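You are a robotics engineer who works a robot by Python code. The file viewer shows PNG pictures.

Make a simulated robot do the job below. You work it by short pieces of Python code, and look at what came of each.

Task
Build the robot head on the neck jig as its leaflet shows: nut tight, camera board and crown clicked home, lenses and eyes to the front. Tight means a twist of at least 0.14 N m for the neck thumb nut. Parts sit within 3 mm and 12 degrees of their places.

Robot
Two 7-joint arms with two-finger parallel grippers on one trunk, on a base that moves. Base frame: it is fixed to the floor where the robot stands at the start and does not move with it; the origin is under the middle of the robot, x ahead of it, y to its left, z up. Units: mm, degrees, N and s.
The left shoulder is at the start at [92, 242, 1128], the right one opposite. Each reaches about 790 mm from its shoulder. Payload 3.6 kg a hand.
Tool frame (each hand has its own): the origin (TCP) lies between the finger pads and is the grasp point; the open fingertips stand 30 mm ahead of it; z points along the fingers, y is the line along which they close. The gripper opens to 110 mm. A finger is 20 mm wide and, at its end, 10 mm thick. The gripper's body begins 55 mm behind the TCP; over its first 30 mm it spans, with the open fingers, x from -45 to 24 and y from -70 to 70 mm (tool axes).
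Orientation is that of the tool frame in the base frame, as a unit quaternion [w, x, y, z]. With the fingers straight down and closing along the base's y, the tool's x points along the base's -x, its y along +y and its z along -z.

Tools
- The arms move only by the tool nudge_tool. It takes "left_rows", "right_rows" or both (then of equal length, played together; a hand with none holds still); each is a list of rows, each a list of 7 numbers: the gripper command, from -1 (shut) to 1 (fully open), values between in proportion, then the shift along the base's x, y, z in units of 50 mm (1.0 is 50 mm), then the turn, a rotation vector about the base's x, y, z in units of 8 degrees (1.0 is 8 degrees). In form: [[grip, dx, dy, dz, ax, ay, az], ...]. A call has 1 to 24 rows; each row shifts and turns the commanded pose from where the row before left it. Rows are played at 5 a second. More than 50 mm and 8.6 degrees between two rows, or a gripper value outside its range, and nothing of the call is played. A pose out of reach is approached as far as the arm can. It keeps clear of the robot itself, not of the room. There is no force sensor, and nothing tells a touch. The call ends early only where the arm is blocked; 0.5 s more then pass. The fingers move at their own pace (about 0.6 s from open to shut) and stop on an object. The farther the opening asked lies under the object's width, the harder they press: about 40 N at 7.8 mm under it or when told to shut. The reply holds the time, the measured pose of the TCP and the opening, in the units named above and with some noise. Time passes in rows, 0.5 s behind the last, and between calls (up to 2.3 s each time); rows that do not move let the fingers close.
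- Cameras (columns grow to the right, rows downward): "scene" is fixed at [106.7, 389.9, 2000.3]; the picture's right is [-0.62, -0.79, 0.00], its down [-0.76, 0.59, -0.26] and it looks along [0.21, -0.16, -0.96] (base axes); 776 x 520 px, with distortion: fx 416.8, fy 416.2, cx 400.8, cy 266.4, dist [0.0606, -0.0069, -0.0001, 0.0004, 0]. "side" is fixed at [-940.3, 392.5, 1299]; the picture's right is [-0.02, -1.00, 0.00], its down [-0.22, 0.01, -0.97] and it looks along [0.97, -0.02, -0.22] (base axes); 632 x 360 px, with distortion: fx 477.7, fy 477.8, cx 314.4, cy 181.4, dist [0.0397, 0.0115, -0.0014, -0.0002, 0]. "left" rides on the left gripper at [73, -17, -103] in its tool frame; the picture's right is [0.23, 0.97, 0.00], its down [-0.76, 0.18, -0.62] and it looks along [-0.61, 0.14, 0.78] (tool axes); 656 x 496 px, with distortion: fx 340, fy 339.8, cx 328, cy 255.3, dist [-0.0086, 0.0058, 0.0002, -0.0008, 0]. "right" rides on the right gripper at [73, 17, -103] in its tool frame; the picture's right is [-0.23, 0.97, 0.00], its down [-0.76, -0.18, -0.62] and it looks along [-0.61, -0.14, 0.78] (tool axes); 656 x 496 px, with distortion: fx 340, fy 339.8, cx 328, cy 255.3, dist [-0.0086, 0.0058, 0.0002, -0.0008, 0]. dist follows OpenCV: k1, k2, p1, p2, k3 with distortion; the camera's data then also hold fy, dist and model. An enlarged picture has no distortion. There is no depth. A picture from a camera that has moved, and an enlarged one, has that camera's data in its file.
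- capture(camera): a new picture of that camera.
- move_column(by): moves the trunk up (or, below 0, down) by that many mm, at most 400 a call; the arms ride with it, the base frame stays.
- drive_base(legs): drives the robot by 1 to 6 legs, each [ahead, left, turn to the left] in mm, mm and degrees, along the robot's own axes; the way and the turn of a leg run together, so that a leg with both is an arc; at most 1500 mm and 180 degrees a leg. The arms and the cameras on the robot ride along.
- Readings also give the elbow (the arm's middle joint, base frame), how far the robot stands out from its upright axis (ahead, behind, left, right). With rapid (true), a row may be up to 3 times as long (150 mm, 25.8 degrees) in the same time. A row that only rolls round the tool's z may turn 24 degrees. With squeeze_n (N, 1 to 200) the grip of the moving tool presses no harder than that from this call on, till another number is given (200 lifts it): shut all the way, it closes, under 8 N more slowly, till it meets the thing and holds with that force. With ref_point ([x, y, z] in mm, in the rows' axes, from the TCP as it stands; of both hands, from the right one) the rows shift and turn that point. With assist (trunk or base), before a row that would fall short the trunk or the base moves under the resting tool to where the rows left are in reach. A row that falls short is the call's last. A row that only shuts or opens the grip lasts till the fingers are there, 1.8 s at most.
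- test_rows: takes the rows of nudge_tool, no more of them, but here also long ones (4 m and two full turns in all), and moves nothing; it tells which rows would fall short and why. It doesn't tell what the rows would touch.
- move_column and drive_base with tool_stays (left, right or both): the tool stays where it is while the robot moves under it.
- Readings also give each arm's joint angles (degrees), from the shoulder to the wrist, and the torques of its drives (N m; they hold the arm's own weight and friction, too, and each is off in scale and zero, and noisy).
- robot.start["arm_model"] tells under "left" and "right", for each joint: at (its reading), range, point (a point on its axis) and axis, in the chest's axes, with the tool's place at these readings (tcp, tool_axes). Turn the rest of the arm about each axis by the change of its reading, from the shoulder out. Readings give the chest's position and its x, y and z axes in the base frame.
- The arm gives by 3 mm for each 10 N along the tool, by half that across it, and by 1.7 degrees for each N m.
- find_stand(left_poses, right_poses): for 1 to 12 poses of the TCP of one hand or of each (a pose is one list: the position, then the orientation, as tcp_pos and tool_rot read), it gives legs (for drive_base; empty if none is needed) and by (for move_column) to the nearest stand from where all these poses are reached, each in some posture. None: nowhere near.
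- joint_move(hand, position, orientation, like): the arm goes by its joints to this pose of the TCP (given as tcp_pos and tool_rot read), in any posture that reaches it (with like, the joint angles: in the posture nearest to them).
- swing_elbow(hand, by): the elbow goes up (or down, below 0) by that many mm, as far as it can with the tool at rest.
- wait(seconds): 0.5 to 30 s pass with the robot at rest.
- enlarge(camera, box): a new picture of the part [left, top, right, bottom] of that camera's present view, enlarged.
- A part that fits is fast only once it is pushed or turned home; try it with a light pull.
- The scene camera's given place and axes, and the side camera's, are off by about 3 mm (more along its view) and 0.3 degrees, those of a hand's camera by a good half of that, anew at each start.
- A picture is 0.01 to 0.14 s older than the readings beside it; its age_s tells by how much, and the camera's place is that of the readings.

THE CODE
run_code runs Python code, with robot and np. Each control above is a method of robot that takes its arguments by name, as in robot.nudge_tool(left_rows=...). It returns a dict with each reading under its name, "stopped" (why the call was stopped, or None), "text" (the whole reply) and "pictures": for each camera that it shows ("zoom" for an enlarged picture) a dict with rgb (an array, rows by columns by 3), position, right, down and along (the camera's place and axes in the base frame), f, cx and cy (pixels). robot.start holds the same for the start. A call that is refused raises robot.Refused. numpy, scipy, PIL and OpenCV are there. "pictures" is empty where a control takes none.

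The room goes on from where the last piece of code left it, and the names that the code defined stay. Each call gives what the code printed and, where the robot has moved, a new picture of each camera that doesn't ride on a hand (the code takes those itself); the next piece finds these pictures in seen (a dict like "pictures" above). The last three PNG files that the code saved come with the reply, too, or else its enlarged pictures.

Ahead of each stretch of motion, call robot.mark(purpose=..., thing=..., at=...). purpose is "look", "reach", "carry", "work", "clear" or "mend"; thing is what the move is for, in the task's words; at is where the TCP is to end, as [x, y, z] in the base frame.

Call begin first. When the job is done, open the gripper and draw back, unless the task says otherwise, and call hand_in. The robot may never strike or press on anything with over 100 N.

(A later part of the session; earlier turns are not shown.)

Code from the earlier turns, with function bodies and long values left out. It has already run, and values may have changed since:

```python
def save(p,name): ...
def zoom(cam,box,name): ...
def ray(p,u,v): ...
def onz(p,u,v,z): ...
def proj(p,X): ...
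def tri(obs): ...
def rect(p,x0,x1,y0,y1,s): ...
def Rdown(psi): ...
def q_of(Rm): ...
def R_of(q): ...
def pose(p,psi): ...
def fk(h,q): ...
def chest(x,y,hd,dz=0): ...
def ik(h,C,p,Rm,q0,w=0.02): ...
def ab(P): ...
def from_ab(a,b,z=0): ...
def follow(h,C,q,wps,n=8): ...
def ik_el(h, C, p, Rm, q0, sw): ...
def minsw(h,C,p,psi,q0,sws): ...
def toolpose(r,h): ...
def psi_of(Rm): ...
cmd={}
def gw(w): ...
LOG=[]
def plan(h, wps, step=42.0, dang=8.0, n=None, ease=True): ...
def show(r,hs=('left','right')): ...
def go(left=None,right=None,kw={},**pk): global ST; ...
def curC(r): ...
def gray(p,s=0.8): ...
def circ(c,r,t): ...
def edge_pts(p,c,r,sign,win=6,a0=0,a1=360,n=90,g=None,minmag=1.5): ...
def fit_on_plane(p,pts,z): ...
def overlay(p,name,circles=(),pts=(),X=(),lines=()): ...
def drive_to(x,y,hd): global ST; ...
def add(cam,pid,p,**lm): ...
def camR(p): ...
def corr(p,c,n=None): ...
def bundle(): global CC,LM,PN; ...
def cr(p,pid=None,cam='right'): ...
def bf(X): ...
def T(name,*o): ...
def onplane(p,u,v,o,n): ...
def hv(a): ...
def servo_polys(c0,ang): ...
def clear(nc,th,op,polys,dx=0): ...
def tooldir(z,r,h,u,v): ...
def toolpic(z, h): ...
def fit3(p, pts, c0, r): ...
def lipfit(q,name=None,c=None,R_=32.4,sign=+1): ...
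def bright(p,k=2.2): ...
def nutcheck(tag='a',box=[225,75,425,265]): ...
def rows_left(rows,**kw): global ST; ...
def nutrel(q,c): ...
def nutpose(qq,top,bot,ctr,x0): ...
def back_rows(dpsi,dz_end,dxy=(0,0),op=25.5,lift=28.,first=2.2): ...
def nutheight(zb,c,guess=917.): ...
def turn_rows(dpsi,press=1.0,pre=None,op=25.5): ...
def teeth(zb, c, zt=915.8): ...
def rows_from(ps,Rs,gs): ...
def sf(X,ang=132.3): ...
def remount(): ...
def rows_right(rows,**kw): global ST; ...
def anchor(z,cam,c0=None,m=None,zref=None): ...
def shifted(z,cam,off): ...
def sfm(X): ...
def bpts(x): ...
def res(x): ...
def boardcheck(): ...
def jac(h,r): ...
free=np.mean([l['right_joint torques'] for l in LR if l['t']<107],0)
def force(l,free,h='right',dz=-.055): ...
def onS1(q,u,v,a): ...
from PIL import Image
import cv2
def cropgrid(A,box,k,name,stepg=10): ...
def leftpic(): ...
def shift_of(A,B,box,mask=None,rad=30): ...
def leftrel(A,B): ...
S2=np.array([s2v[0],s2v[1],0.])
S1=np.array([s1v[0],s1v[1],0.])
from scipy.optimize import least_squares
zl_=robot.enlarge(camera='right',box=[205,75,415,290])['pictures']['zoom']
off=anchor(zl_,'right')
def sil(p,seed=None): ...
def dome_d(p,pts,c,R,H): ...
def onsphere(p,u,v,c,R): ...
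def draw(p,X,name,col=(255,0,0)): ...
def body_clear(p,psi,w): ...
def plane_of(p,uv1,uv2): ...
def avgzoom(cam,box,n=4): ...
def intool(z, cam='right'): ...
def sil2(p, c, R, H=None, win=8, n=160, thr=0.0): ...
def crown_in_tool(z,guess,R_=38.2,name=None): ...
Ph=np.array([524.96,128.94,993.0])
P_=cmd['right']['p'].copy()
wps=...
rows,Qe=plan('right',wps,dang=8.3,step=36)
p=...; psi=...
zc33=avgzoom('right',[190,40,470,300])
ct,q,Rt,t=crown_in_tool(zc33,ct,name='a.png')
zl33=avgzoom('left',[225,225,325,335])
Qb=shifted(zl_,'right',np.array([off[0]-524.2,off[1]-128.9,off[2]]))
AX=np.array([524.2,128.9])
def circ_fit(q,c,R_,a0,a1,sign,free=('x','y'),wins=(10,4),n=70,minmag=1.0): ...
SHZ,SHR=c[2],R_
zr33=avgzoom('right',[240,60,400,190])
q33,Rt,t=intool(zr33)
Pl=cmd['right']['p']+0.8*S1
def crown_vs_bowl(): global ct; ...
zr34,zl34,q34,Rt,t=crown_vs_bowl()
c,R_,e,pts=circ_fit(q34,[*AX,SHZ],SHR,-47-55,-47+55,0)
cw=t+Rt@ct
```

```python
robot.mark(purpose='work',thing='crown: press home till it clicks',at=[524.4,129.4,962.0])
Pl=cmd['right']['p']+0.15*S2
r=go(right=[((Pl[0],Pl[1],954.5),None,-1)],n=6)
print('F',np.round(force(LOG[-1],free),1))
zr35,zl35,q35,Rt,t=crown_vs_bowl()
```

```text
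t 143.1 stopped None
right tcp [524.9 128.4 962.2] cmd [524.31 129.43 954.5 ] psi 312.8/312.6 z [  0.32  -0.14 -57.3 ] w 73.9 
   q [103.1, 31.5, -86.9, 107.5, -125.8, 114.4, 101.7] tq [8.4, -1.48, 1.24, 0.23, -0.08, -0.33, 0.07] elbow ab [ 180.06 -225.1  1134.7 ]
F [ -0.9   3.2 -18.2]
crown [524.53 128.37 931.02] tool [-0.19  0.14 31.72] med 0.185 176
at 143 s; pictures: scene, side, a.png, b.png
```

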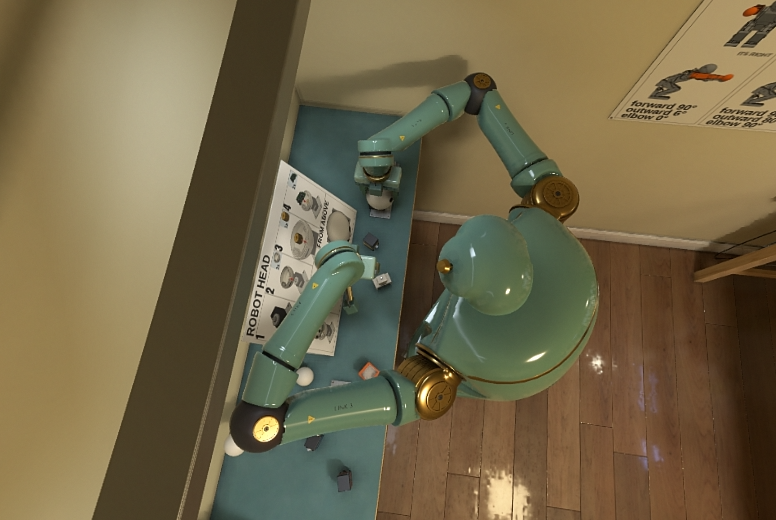

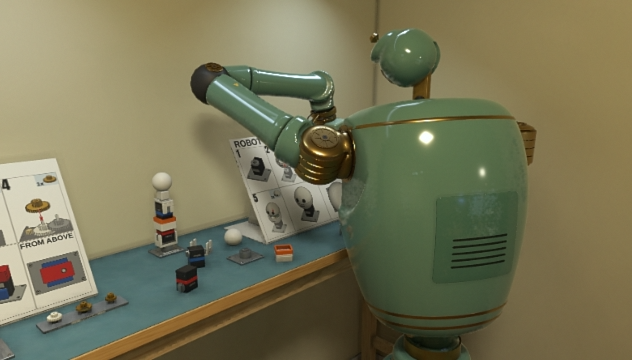

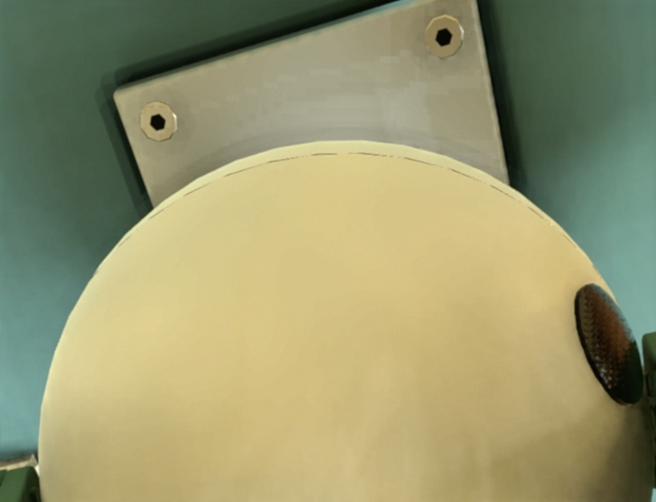

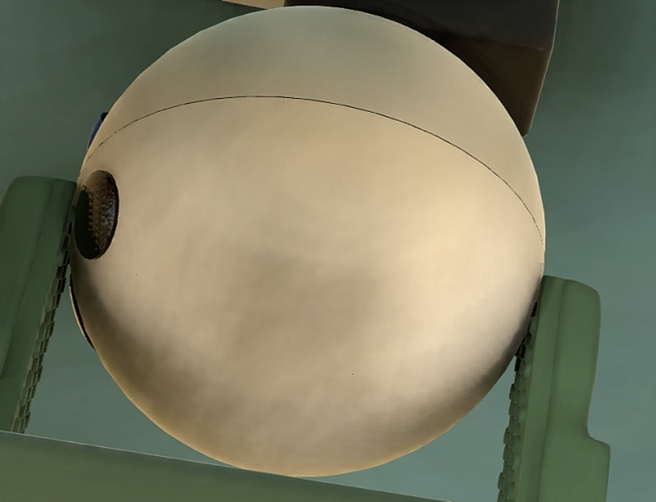

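```python
robot.mark(purpose='work',thing='crown: light pull to try the click',at=[524.3,129.4,964.5])
P_=cmd['right']['p'].copy()
r=go(right=[((P_[0],P_[1],961.0),None,-1)],n=3,kw=dict(squeeze_n=1.5))
print('F',np.round(force(LOG[-1],free),1))
zl36=avgzoom('left',[235,235,310,305]); bright(zl36,1.6).save('b.png')
```

```text
t 144.1 stopped None
right tcp [525.1 128.5 960.4] cmd [524.31 129.43 961.  ] psi 312.7/312.6 z [ -0.1    0.05 -57.3 ] w 75.0 
   q [102.9, 31.7, -86.7, 107.7, -125.6, 114.3, 102.0] tq [16.44, -0.38, 7.29, -0.85, -0.46, -0.01, 0.04] elbow ab [ 181.88 -226.68 1133.9 ]
F [0.8 0.3 2.8]
at 144 s; pictures: scene, side, b.png
```

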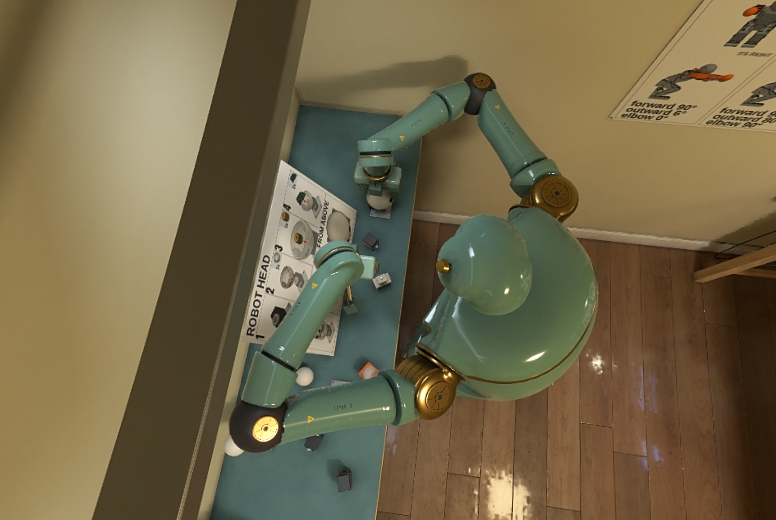

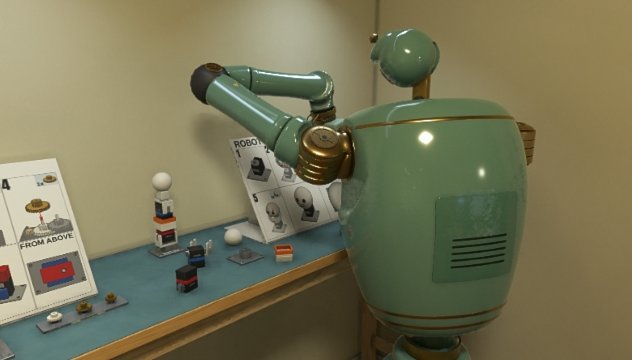

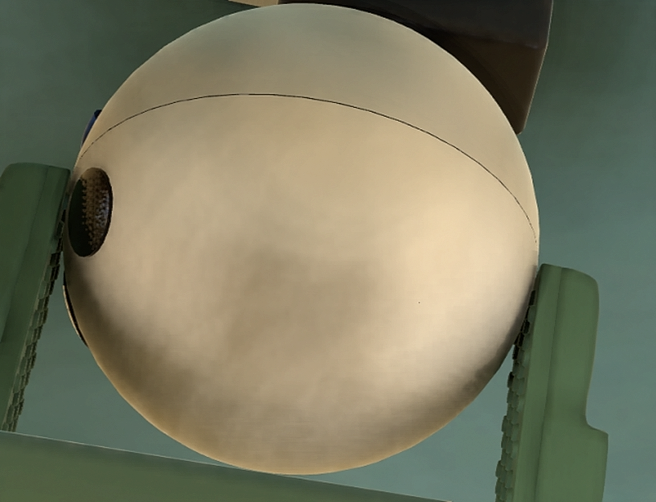

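```python
r=rows_right([[-1,0,0,1.0/50,0,0,0]]*3)
print('F',np.round(force(LOG[-1],free),1))
zl37=avgzoom('left',[235,235,310,305]); bright(zl37,1.6).save('b.png')
zr37=avgzoom('right',[235,70,415,210]); bright(zr37,2.0).save('a.png')
for n,bx in (('bowl/jig',(430,20,560,140)),('seam',(200,80,330,115)),('eye',(80,160,125,265)),('back finger',(545,255,610,330))):
    print(n,*shift_of(zl36['rgb'],zl37['rgb'],bx))
```

```text
t 144.8 stopped None
right tcp [525.2 127.3 963.6] cmd [524.31 129.43 964.  ] psi 312.6/312.6 z [ -0.06   0.15 -57.3 ] w 74.7 
   q [103.2, 31.8, -86.6, 107.9, -125.4, 114.5, 101.9] tq [15.75, 0.0, 6.59, -0.4, -0.11, 0.41, 0.01] elbow ab [ 182.46 -225.7  1135.3 ]
F [-0.6 -1.3  1.9]
bowl/jig [-1.02  0.99] 0.999724
seam [0.03 0.77] 0.97974795
eye [-1.61  0.92] 0.9823983
back finger [-5.09 19.83] 0.9944179
at 145 s; pictures: scene, side, b.png, a.png
```

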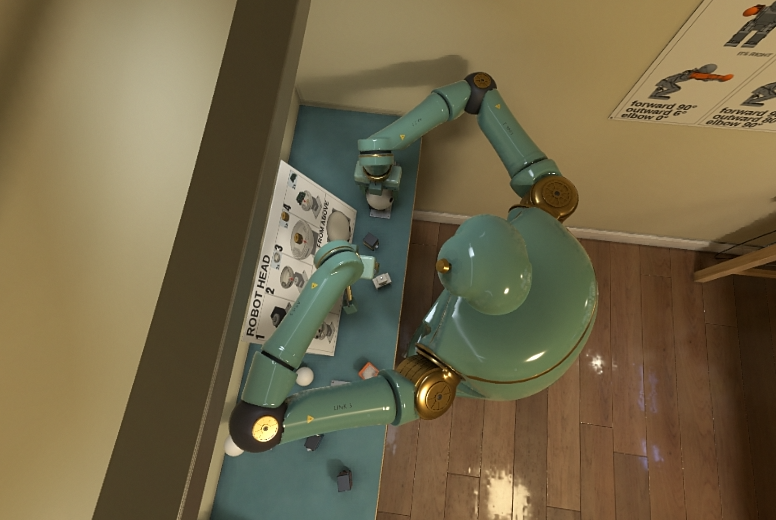

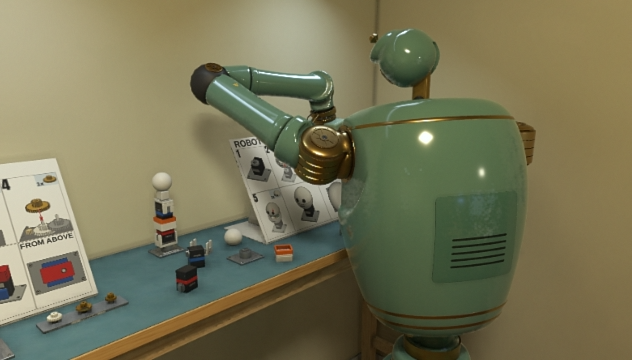

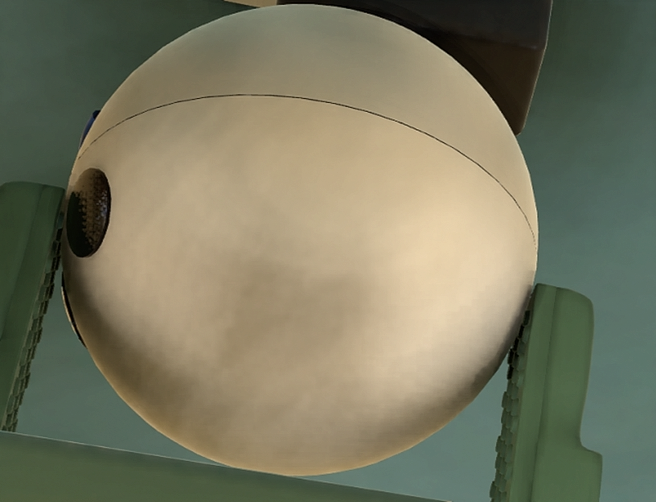

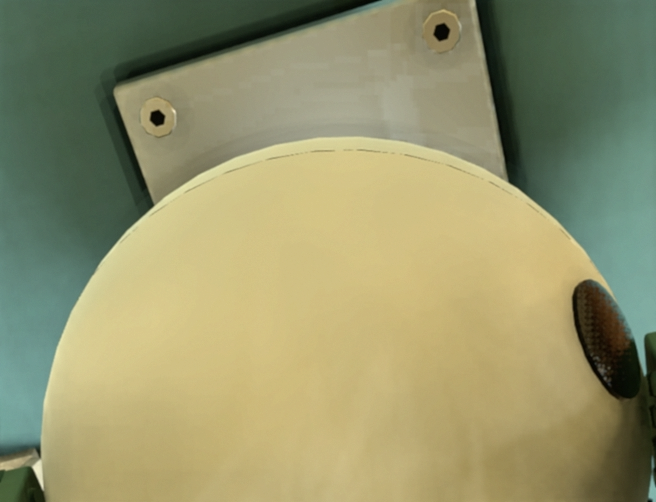

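```python
P_=cmd['right']['p'].copy(); Pe=from_ab(25,-65,1075)
robot.mark(purpose='clear',thing='crown: let go and draw back',at=[float(x) for x in Pe])
r=rows_right([[gw(96),0,0,0,0,0,0]])
r=go(right=[(P_+[0,0,52],None,gw(100)),(Pe,None,gw(100))],step=30)
zsF=avgzoom('scene',[355,172,405,222]); bright(zsF,1.2).save('a.png')
PF=robot.capture(camera='right')['pictures']['right']; uv=proj(corr(PF,CC['right']),[524.2,128.9,925])[0]; print(uv)
zrF=avgzoom('right',[int(uv[0]-85),int(max(uv[1]-75,0)),int(uv[0]+85),int(uv[1]+65)]); bright(zrF,1.5).save('b.png')
zlF=avgzoom('left',[225,185,320,305]); bright(zlF,1.3).save('c.png')
```

```text
t 145.4 stopped None
right tcp [523.9 126.5 964.1] cmd [524.31 129.43 964.  ] psi 312.6/312.6 z [ -0.06   0.15 -57.3 ] w 96.7 
   q [103.3, 31.9, -86.5, 107.9, -125.3, 114.5, 101.9] tq [15.49, -0.72, 6.2, -0.35, -0.25, 0.18, 0.02] elbow ab [ 183.34 -228.89 1136.3 ]
t 147.0 stopped None
right tcp [ 508.2   63.3 1073.9] cmd [ 507.53   64.01 1075.  ] psi 312.6/312.6 z [  0.03   0.36 -57.3 ] w 99.5 
   q [117.6, 42.0, -82.4, 113.6, -116.5, 126.6, 93.0] tq [14.08, -1.41, 5.4, -2.17, -0.22, 0.29, -0.08] elbow ab [ 203.49 -284.94 1198.2 ]
[273.07 180.2 ]
at 147 s; pictures: scene, side, a.png, b.png, c.png
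```

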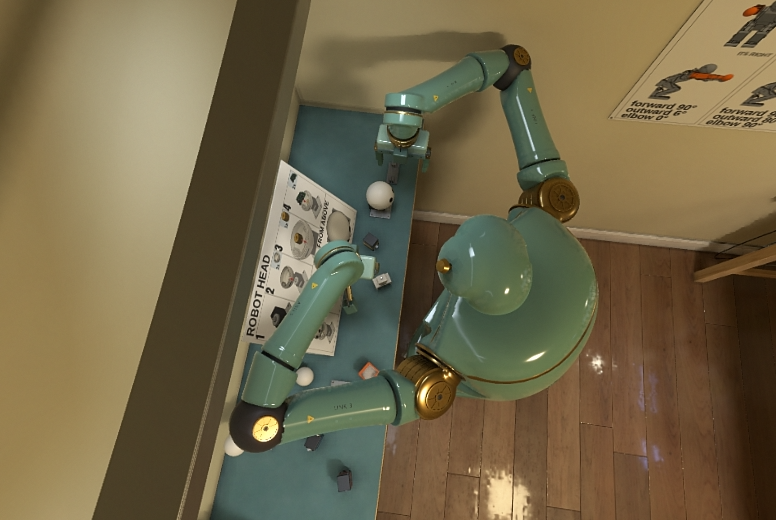

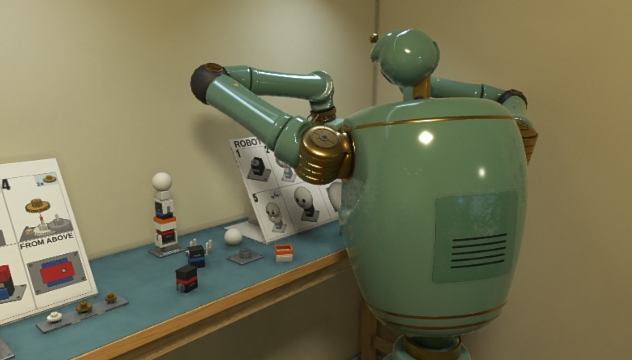

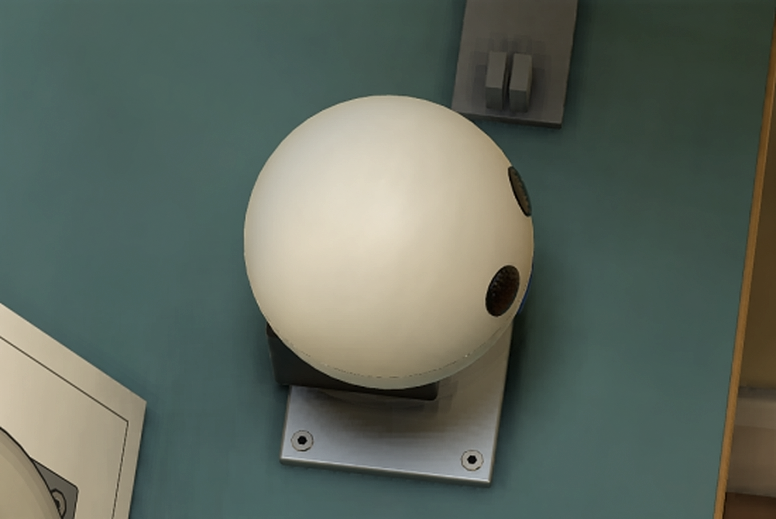

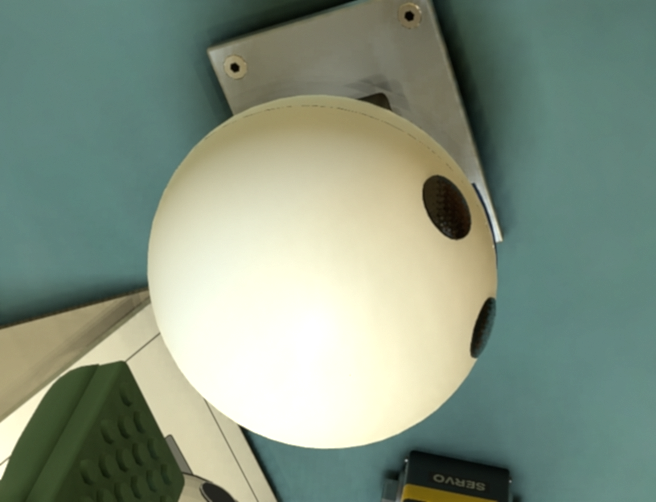

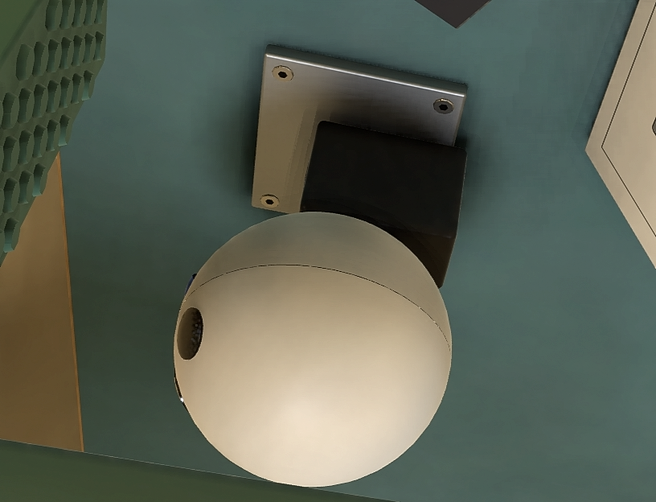

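```python
def sph_fit(q,c):
    a=q['rgb'].astype(np.float32); h=cv2.GaussianBlur(a[...,0]-0.8*a[...,1],(0,0),1)
    return c
for nm,z,cam,uvs,outl in (('scene',zsF,'scene',[(520,191),(502,290)],[(244,240),(388,95),(534,240),(390,389)]),('right',zrF,'right',[(447,207),(484,327)],[(148,270),(320,95),(498,270),(328,448)])):
    q=corr(z,CC[cam])
    def res(x):
        c=np.r_[x,930.2]; o=[]
        for u,v in outl:
            O,d=ray(q,u,v); o.append(np.linalg.norm(np.cross(c-O,d))-38.3)
        return o
    f=least_squares(res,[524,129]); c=np.r_[f.x,930.2]
    hs=[onsphere(q,u,v,c,38.9)[0]%360 for u,v in uvs]; print(nm,np.round(c,1),np.round(f.fun,2),'eyes',np.round(hs,1),'mean',round(np.mean(hs),1),'jig front 224.9')
now=robot.capture(camera='scene')['pictures']['scene']['rgb']; st=robot.start['pictures']['scene']['rgb']
Image.fromarray(np.concatenate([st[80:520,190:450],now[80:520,190:450]],1)).resize((1040,880),Image.BICUBIC).save('a.png')
now=robot.capture(camera='side')['pictures']['side']['rgb']; st=robot.start['pictures']['side']['rgb']
Image.fromarray(np.concatenate([st[120:360,0:420],now[120:360,0:420]],0)).resize((840,960),Image.BICUBIC).save('b.png')
```

```text
scene [523.5 129.3 930.2] [0.2  0.22 0.19 0.21] eyes [244.6 198.7] mean 221.6 jig front 224.9
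right [524.2 127.9 930.2] [0.16 0.07 0.16 0.11] eyes [247.6 202.4] mean 225.0 jig front 224.9
at 147 s; pictures: a.png, b.png
```

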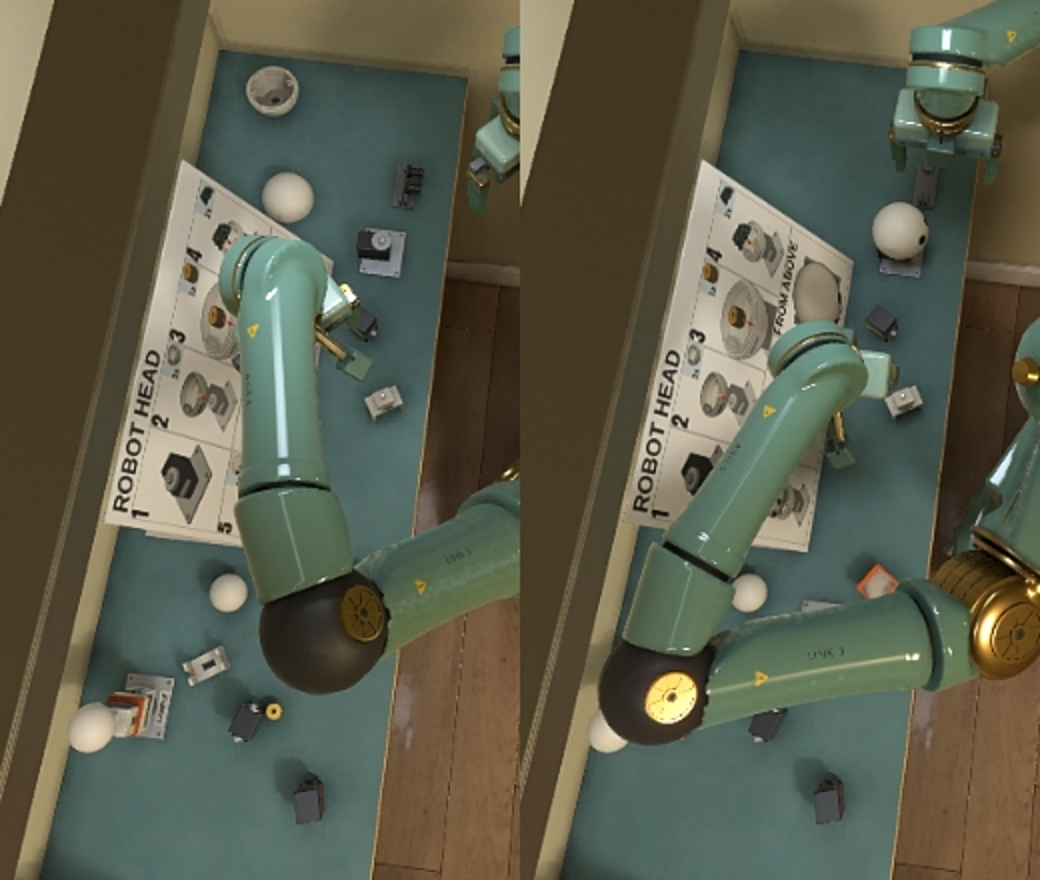

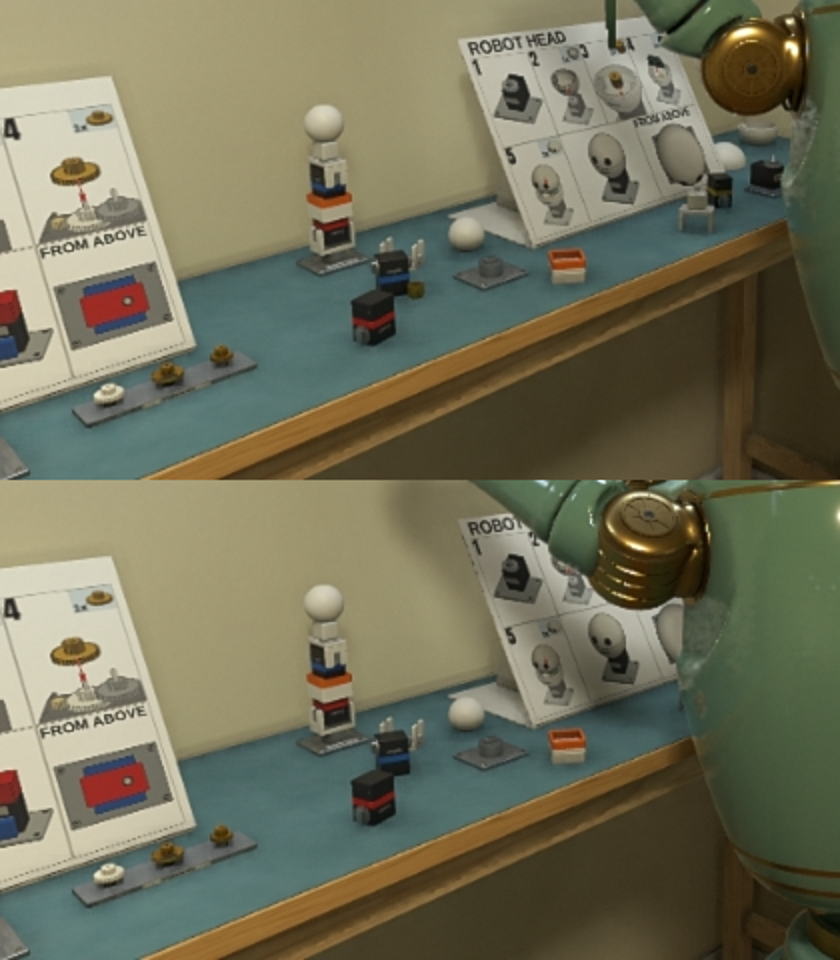

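Request:
hand_in()

```text
Handed in.
```

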